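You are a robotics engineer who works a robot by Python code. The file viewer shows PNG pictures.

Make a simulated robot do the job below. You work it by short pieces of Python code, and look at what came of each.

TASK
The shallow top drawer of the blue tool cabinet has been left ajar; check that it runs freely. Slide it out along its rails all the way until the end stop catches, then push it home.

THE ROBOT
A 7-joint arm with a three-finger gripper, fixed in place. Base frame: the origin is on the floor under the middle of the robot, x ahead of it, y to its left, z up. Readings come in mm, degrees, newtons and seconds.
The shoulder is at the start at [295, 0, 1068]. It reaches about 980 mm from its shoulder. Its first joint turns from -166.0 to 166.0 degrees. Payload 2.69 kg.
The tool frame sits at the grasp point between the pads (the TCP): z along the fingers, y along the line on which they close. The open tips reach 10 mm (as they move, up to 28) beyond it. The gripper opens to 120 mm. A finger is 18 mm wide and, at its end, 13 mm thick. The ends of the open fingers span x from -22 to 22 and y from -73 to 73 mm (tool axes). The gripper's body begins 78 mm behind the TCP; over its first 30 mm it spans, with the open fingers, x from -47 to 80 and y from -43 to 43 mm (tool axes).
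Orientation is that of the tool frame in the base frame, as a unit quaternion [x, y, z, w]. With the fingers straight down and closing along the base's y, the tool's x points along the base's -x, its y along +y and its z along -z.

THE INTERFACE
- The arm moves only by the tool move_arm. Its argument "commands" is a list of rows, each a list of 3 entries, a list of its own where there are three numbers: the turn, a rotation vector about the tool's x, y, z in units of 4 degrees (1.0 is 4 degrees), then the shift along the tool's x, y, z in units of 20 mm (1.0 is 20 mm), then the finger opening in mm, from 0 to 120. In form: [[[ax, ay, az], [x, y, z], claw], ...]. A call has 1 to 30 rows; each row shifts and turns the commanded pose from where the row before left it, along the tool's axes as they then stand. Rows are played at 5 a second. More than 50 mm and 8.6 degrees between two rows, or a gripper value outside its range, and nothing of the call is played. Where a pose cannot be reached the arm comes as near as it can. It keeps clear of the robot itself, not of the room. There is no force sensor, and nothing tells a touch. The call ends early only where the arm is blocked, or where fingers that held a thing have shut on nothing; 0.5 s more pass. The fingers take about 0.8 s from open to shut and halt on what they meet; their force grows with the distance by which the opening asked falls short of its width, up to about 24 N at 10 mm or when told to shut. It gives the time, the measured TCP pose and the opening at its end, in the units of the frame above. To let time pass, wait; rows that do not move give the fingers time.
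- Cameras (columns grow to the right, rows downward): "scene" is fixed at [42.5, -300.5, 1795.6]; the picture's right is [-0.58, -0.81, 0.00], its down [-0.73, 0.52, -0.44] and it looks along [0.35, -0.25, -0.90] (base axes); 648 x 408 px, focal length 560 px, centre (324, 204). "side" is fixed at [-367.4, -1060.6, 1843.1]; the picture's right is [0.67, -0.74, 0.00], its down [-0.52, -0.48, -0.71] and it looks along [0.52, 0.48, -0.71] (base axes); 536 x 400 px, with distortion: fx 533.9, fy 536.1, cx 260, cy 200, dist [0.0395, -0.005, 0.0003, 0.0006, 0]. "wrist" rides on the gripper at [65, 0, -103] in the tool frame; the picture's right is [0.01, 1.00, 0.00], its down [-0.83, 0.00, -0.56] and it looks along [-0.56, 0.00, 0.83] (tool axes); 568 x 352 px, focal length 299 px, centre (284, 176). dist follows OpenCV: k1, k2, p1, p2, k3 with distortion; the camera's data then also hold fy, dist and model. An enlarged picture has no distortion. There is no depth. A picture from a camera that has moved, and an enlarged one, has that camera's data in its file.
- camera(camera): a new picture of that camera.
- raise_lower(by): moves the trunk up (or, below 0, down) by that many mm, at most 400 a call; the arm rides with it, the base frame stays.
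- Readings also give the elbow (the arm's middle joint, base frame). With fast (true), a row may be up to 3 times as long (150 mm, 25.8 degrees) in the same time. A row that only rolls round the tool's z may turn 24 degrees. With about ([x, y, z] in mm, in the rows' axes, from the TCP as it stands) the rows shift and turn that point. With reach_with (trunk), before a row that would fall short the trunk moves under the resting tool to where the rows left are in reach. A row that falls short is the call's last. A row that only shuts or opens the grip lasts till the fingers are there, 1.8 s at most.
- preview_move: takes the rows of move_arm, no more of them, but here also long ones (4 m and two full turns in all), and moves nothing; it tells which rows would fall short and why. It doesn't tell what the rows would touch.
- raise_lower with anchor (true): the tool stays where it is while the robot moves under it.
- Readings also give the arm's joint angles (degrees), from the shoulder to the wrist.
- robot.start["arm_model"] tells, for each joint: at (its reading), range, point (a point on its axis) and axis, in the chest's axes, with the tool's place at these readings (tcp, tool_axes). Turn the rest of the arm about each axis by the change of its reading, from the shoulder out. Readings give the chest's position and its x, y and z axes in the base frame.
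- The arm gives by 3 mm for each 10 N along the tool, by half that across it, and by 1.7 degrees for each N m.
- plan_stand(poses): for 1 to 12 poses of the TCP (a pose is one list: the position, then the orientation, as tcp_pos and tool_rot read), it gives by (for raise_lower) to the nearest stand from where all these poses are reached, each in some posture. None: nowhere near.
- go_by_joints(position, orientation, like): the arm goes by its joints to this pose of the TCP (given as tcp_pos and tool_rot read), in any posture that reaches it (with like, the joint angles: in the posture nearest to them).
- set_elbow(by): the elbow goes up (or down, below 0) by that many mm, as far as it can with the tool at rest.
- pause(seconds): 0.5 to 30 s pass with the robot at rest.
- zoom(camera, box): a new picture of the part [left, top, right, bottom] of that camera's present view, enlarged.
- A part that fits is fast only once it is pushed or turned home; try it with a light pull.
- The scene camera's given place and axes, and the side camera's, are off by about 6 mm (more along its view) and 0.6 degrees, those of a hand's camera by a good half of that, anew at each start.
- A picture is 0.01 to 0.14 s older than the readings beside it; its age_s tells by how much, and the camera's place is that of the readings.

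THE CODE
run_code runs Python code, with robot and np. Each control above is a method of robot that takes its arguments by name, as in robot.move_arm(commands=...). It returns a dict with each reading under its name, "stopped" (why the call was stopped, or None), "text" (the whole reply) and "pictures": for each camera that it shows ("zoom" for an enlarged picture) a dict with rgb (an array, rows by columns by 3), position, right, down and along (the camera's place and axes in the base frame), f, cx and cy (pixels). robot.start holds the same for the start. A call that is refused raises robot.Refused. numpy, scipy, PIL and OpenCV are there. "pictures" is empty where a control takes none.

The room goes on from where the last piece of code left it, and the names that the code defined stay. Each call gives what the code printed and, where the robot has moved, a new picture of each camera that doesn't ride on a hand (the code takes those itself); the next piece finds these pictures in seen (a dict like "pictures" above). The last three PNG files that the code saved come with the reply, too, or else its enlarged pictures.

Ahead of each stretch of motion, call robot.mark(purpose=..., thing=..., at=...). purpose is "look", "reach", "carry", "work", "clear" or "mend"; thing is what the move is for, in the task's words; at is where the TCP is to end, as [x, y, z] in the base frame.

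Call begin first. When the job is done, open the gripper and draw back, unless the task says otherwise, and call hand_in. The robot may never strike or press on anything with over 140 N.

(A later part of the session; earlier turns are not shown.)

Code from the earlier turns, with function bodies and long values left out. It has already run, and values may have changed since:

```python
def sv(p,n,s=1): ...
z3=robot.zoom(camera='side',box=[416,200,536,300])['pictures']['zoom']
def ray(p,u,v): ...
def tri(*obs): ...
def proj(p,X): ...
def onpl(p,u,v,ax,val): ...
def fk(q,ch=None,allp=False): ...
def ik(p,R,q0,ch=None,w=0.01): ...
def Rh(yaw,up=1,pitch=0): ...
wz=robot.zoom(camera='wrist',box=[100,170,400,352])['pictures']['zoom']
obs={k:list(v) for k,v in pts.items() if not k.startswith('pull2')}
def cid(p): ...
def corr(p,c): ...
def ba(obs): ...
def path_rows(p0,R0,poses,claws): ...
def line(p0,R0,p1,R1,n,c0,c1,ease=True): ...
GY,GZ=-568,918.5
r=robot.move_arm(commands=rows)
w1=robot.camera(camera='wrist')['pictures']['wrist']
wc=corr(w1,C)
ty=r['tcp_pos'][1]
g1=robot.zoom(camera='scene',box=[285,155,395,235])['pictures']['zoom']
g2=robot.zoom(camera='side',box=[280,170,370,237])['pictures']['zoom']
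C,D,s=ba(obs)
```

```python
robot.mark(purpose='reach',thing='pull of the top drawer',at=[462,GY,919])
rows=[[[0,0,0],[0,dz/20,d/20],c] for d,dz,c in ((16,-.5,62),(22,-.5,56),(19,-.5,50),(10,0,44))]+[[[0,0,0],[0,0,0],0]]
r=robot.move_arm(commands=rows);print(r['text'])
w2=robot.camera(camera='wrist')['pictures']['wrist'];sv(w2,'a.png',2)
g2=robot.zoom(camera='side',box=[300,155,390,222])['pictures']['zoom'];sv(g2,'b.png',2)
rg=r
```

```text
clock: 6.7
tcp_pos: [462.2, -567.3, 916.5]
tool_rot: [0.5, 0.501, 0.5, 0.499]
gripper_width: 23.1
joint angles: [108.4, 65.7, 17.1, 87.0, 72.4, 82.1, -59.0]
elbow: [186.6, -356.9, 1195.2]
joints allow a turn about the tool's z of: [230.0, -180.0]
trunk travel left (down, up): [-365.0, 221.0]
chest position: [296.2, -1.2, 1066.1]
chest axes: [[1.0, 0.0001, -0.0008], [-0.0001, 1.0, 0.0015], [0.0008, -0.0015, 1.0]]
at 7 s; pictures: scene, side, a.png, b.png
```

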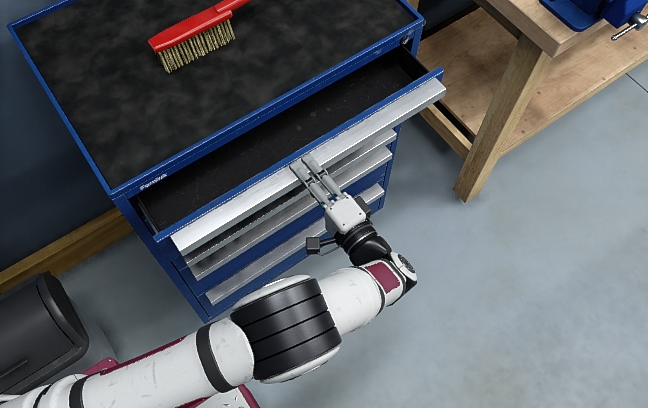

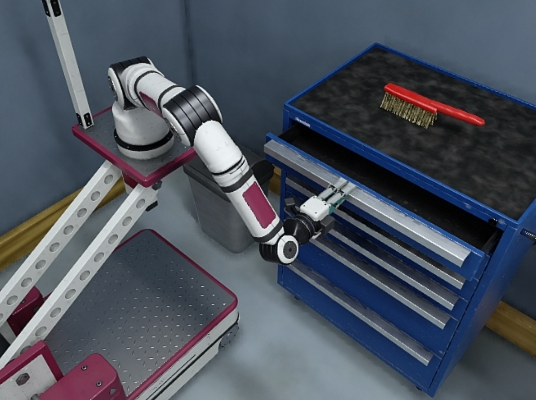

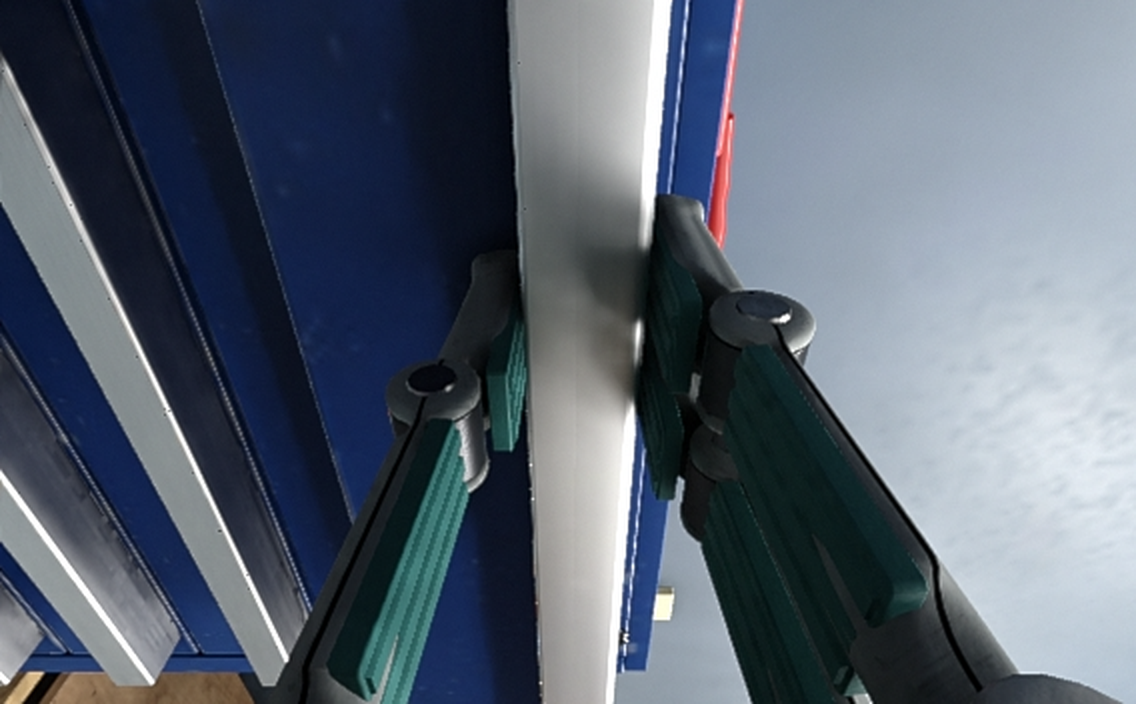

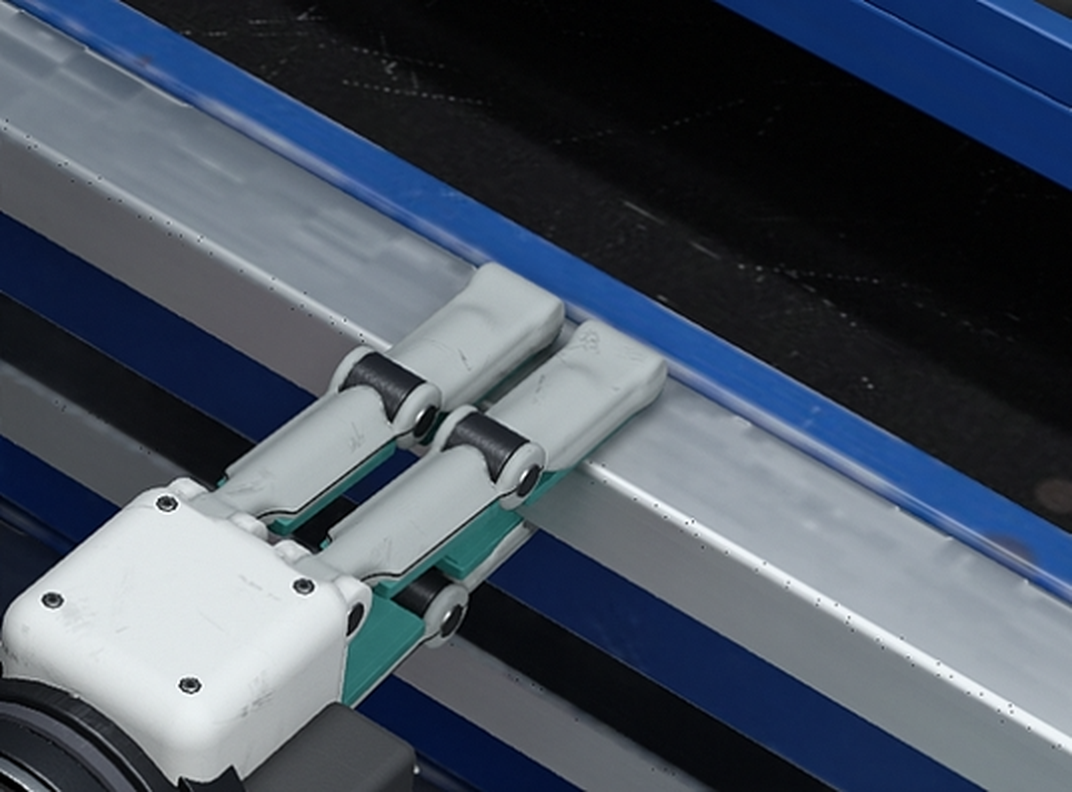

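```python
from scipy.ndimage import map_coordinates, gaussian_filter1d
SC=corr(robot.start['pictures']['scene'],C)
def drawer_x(guess):
    c=proj(SC,[guess,-820,930.7]);box=[int(c[0]-54),int(c[1]-34),int(c[0]+54),int(c[1]+34)]
    z=corr(robot.zoom(camera='scene',box=box)['pictures']['zoom'],C)
    im=z['rgb'].astype(float)[...,0];xs=np.arange(guess-30,guess+35,.25);pr=[]
    for y in np.linspace(-835,-805,16):
        uv=np.array([proj(z,[x,y,930.7]) for x in xs]);pr.append(map_coordinates(im,[uv[:,1],uv[:,0]],order=1,mode='nearest'))
    g=gaussian_filter1d(np.mean(pr,0),3,order=1)
    return xs[np.argmin(g)]
dx0=drawer_x(491);off=dx0-r['tcp_pos'][0];print('face',dx0,off)
cx=462.
def slide(ds,claw=0):
    global cx,r
    r=robot.move_arm(commands=[[[0,0,0],[.0035*d/20,0,d/20],claw] for d in ds]);cx+=sum(ds)
    dx=drawer_x(r['tcp_pos'][0]+off)
    print('cmd',cx,'tcp',r['tcp_pos'],'w',r['gripper_width'],'face',dx,'slip',round(dx-r['tcp_pos'][0]-off,1),r['stopped'],r['joint angles'])
    return dx
robot.mark(purpose='work',thing='top drawer, slide it out',at=[322,GY,917])
slide([-5,-11,-16,-18,-18,-18,-18,-16,-13,-7])
w3=robot.camera(camera='wrist')['pictures']['wrist'];sv(w3,'a.png',1.5)
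```

```text
face 491.0 28.80000000000001
cmd 322.0 tcp [322.0, -566.7, 916.1] w 23.1 face 352.3 slip 1.5 None [117.7, 68.4, 12.3, 78.1, 64.6, 94.7, -54.6]
at 9 s; pictures: scene, side, a.png
```

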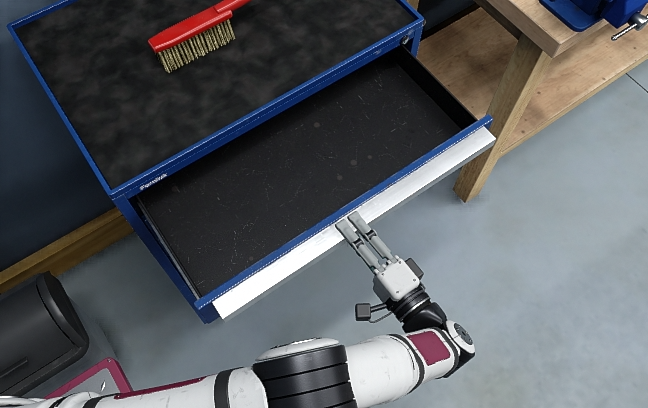

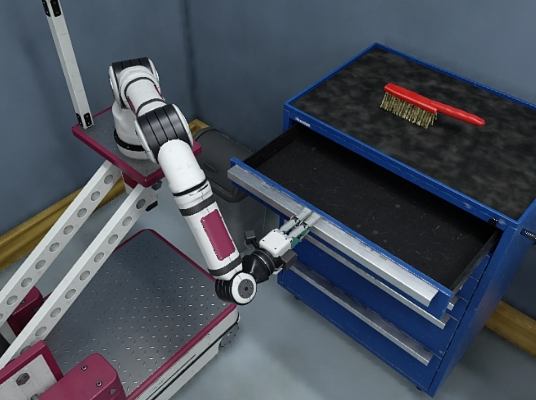

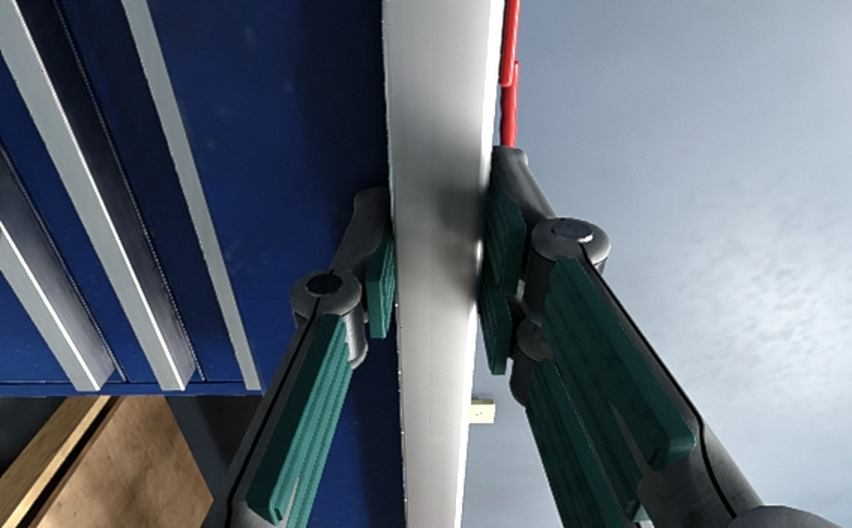

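```python
robot.mark(purpose='work',thing='top drawer, slide it out to the end stop',at=[200,GY,917])
last=352.3
for i in range(9):
    dx=slide([-11,-11])
    moved=last-dx;last=dx
    if moved<18 or r['stopped']: break
w4=robot.camera(camera='wrist')['pictures']['wrist'];sv(w4,'a.png',1.5)
```

```text
cmd 300.0 tcp [298.0, -567.4, 915.8] w 23.1 face 328.55 slip 1.8 None [119.2, 69.3, 11.6, 75.6, 63.6, 96.9, -53.6]
cmd 278.0 tcp [276.7, -567.7, 916.7] w 23.1 face 307.0 slip 1.5 None [120.5, 70.2, 11.1, 73.1, 62.7, 99.0, -52.6]
cmd 256.0 tcp [256.5, -568.8, 916.5] w 23.1 face 286.8 slip 1.5 None [121.7, 71.2, 10.6, 70.5, 62.0, 101.0, -51.4]
cmd 234.0 tcp [236.0, -567.2, 916.1] w 23.1 face 264.55 slip -0.2 None [123.0, 72.4, 10.1, 67.3, 61.2, 103.2, -50.1]
cmd 212.0 tcp [212.0, -567.5, 916.2] w 23.1 face 243.3 slip 2.5 None [125.1, 74.0, 11.5, 63.8, 59.3, 104.6, -48.2]
cmd 190.0 tcp [189.9, -567.7, 916.4] w 23.1 face 220.95000000000002 slip 2.2 None [127.3, 75.6, 13.1, 59.9, 57.3, 106.3, -45.8]
cmd 168.0 tcp [181.2, -567.0, 916.5] w 23.7 face 217.25 slip 7.2 None [128.6, 76.3, 14.6, 58.3, 55.8, 106.3, -44.6]
at 15 s; pictures: scene, side, a.png
```

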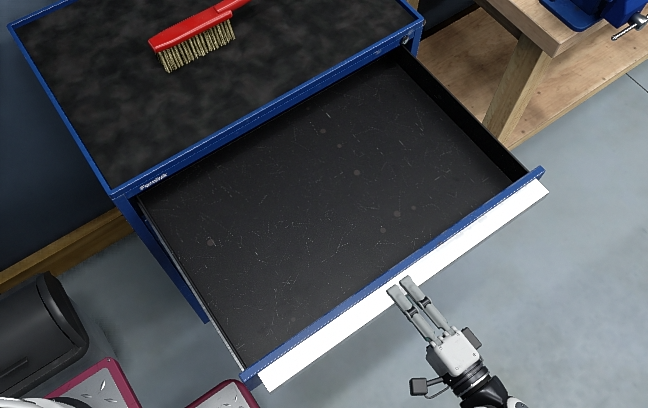

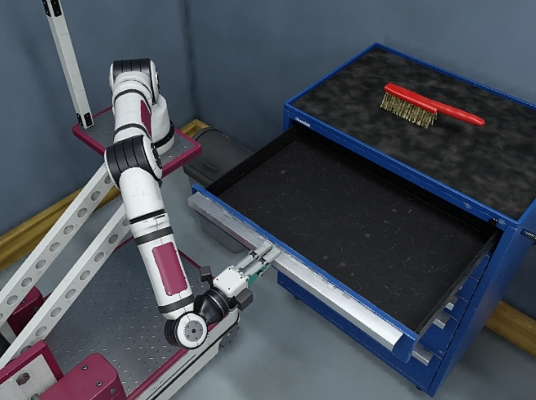

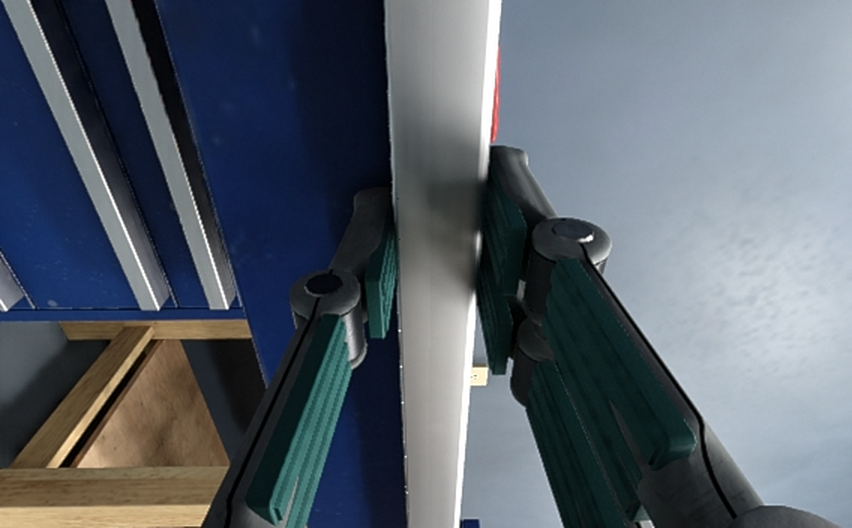

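```python
a=robot.zoom(camera='side',box=[245,95,365,195])['pictures']['zoom']
b=robot.zoom(camera='side',box=[390,200,536,370])['pictures']['zoom']
c=robot.zoom(camera='scene',box=[100,170,300,400])['pictures']['zoom']
for p,n in ((a,'a'),(b,'b'),(c,'c')): sv({'rgb':255*(p['rgb']/255.)**.55},n+'.png',1.6)
print(drawer_x(217))
```

```text
217.25
at 15 s; pictures: a.png, b.png, c.png
```

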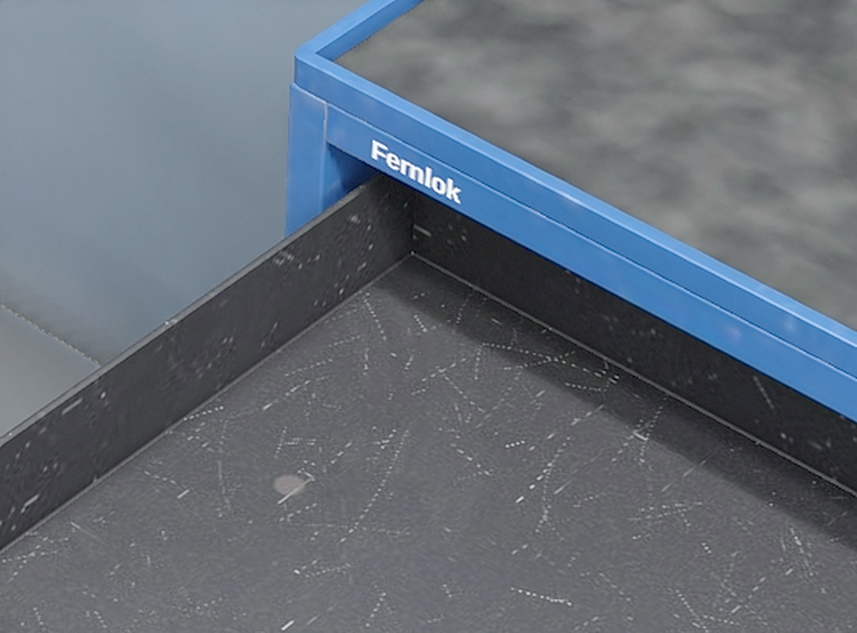

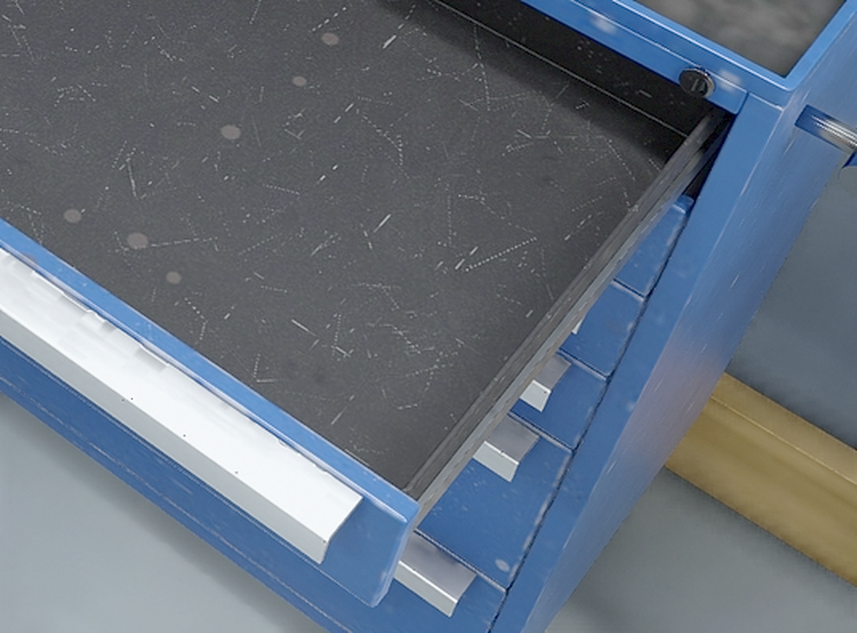

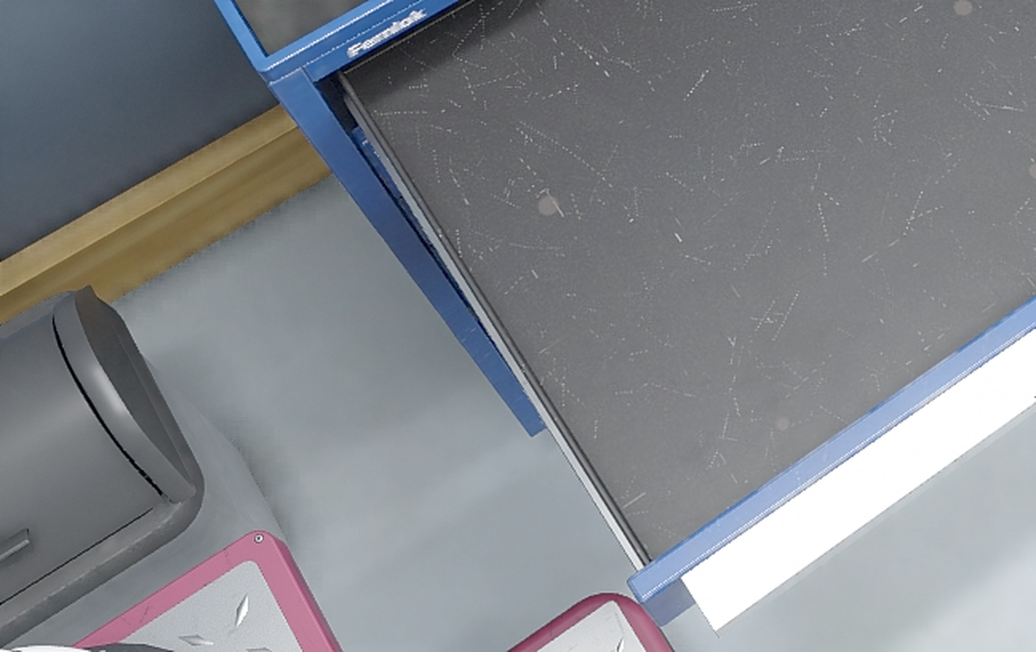

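```python
robot.mark(purpose='work',thing='top drawer, push it home',at=[558,GY,917])
ds=[8,14,20]+[25]*11+[22,18,14,10,7,4]
print(cx+sum(ds))
slide(ds)
w5=robot.camera(camera='wrist')['pictures']['wrist'];sv(w5,'c.png',1.5)
a=robot.zoom(camera='side',box=[260,95,350,162])['pictures']['zoom']
b=robot.zoom(camera='side',box=[416,200,536,300])['pictures']['zoom']
sv(a,'a.png',1.6);sv(b,'b.png',1.6)
```

```text
560.0
cmd 560.0 tcp [555.6, -566.1, 916.6] w 23.7 face 590.6500000000001 slip 6.3 None [105.4, 67.5, 26.8, 88.6, 74.7, 70.2, -60.2]
at 19 s; pictures: scene, side, c.png, a.png, b.png
```

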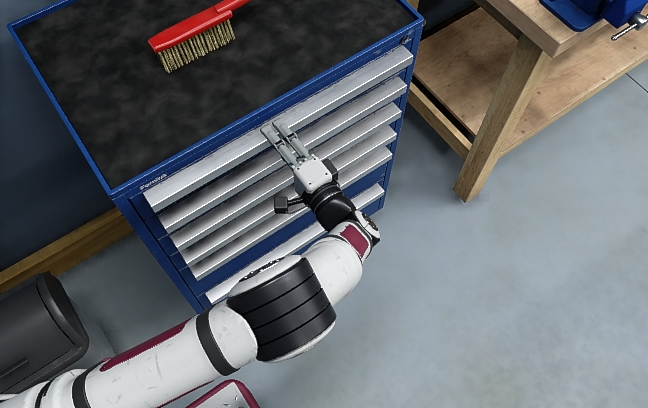

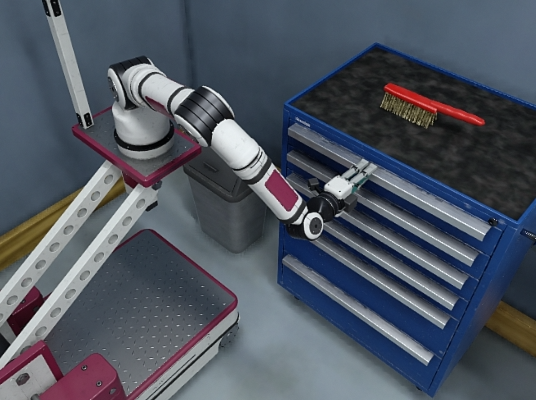

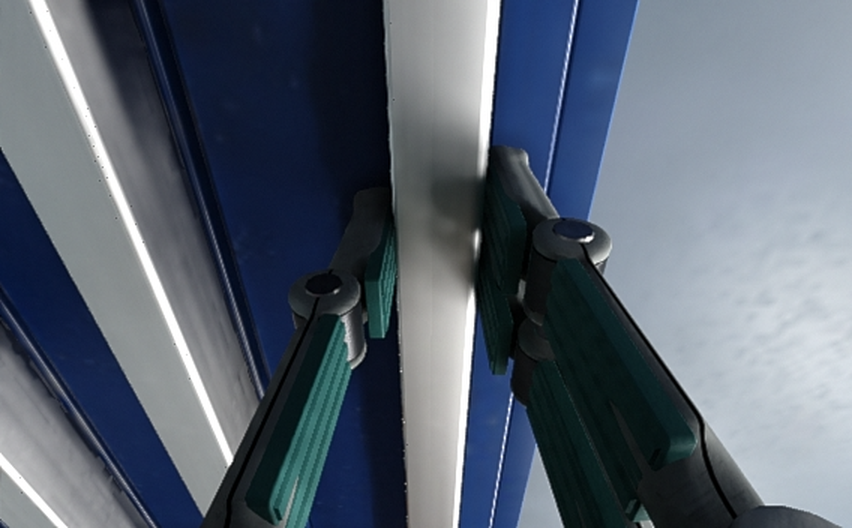

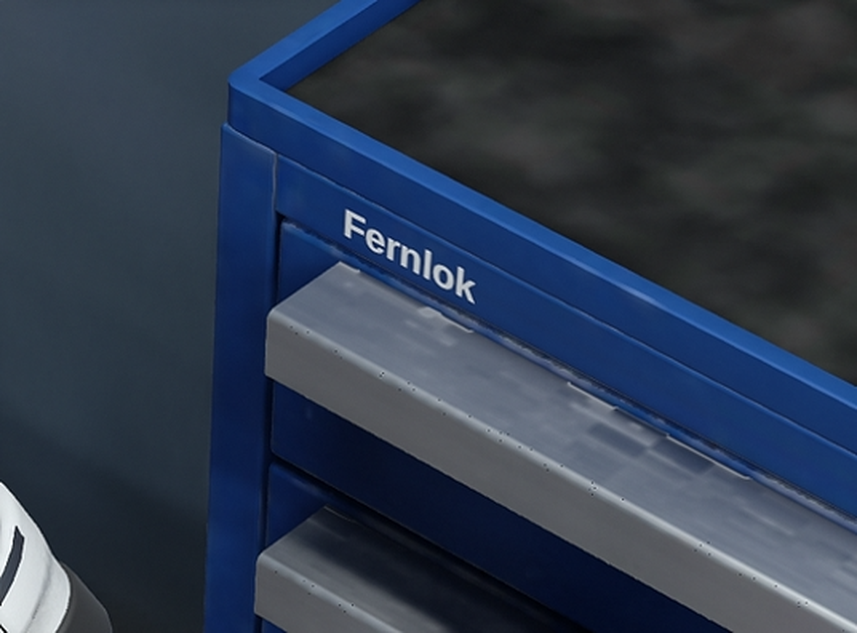

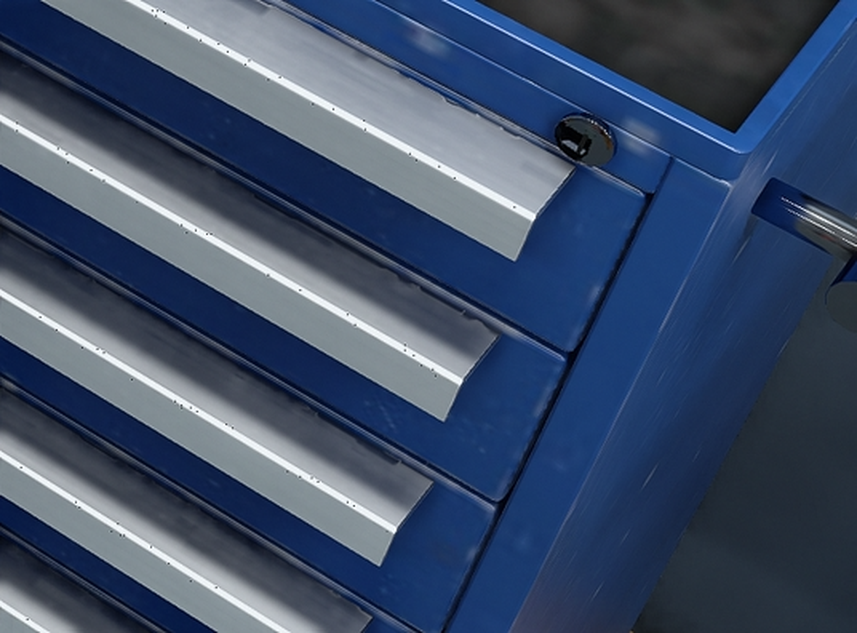

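```python
robot.mark(purpose='clear',thing='top drawer',at=[420,GY,917])
rows=[[[0,0,0],[0,0,0],56]]+[[[0,0,0],[0,0,-d/20],c] for d,c in ((10,56),(22,56),(30,60),(32,75),(30,90),(16,100))]
r=robot.move_arm(commands=rows);print(r['text'])
print('face',drawer_x(590))
a=robot.zoom(camera='side',box=[260,95,350,162])['pictures']['zoom']
b=robot.zoom(camera='side',box=[416,200,536,300])['pictures']['zoom']
sv(a,'a.png',1.6);sv(b,'b.png',1.6);sv(robot.camera(camera='wrist')['pictures']['wrist'],'c.png',1.5)
```

```text
clock: 21.3
tcp_pos: [416.6, -566.5, 918.0]
tool_rot: [0.501, 0.499, 0.5, 0.501]
gripper_width: 100.1
joint angles: [115.3, 66.8, 21.1, 85.9, 66.2, 81.9, -56.7]
elbow: [148.7, -343.4, 1188.3]
joints allow a turn about the tool's z of: [230.0, -180.0]
trunk travel left (down, up): [-365.0, 221.0]
chest position: [295.8, -0.9, 1067.1]
chest axes: [[1.0, 0.0, -0.0005], [0.0, 1.0, 0.0011], [0.0005, -0.0011, 1.0]]
face 590.5
at 21 s; pictures: scene, side, a.png, b.png, c.png
```

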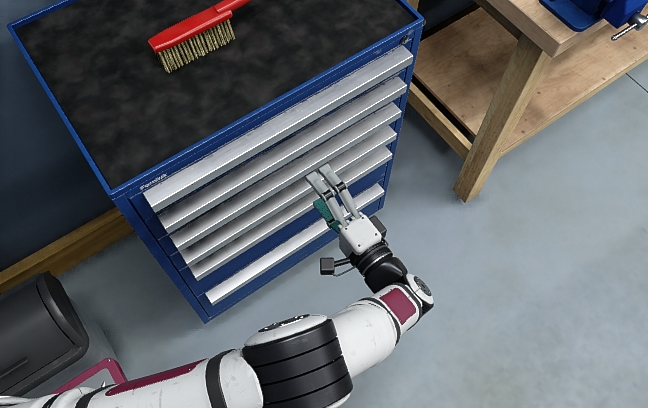

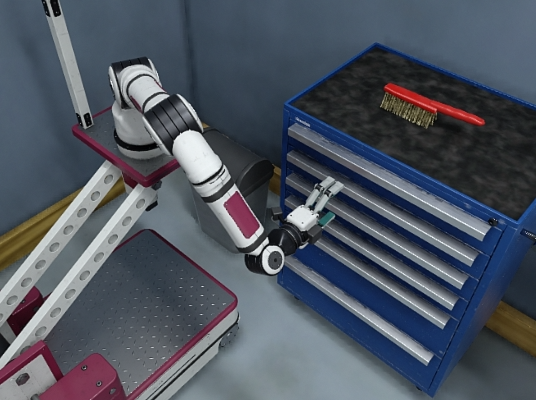

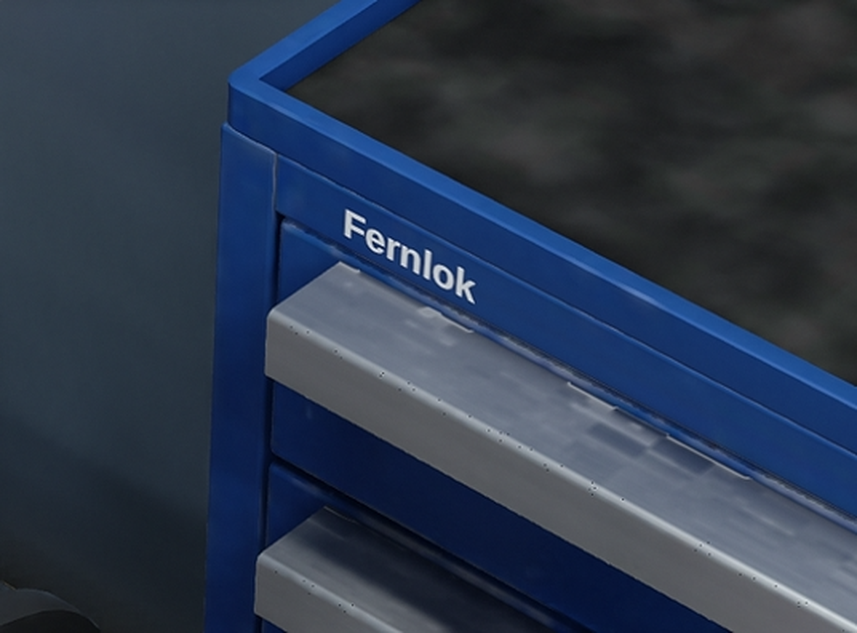

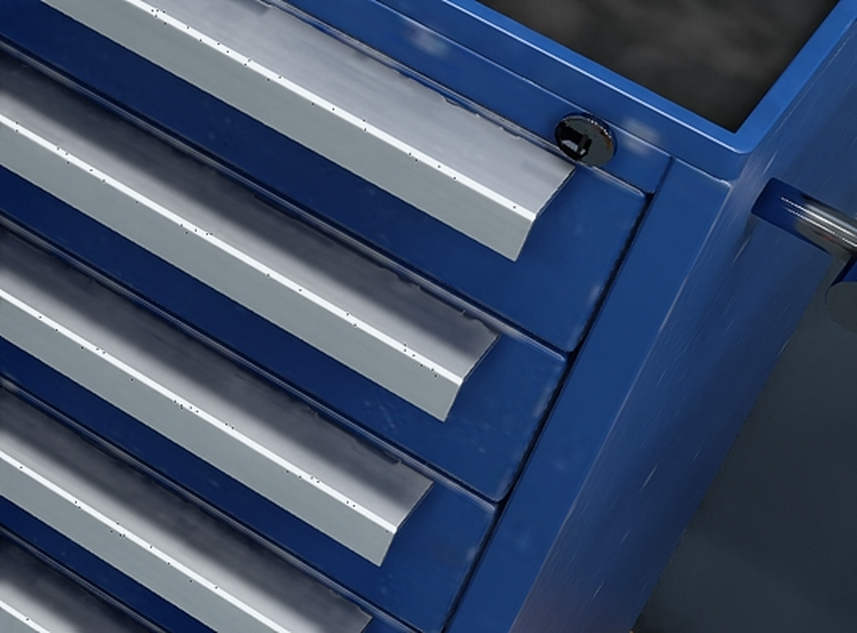

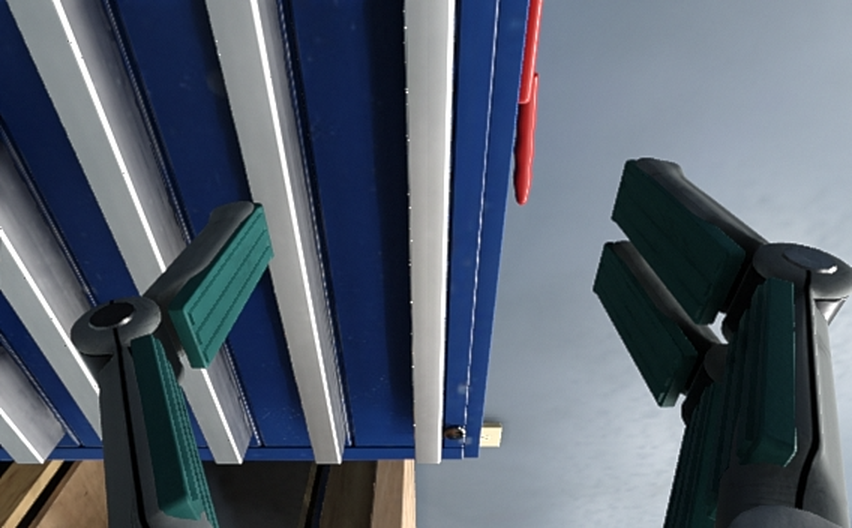

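Request:
hand_in()

```text
Handed in.
```

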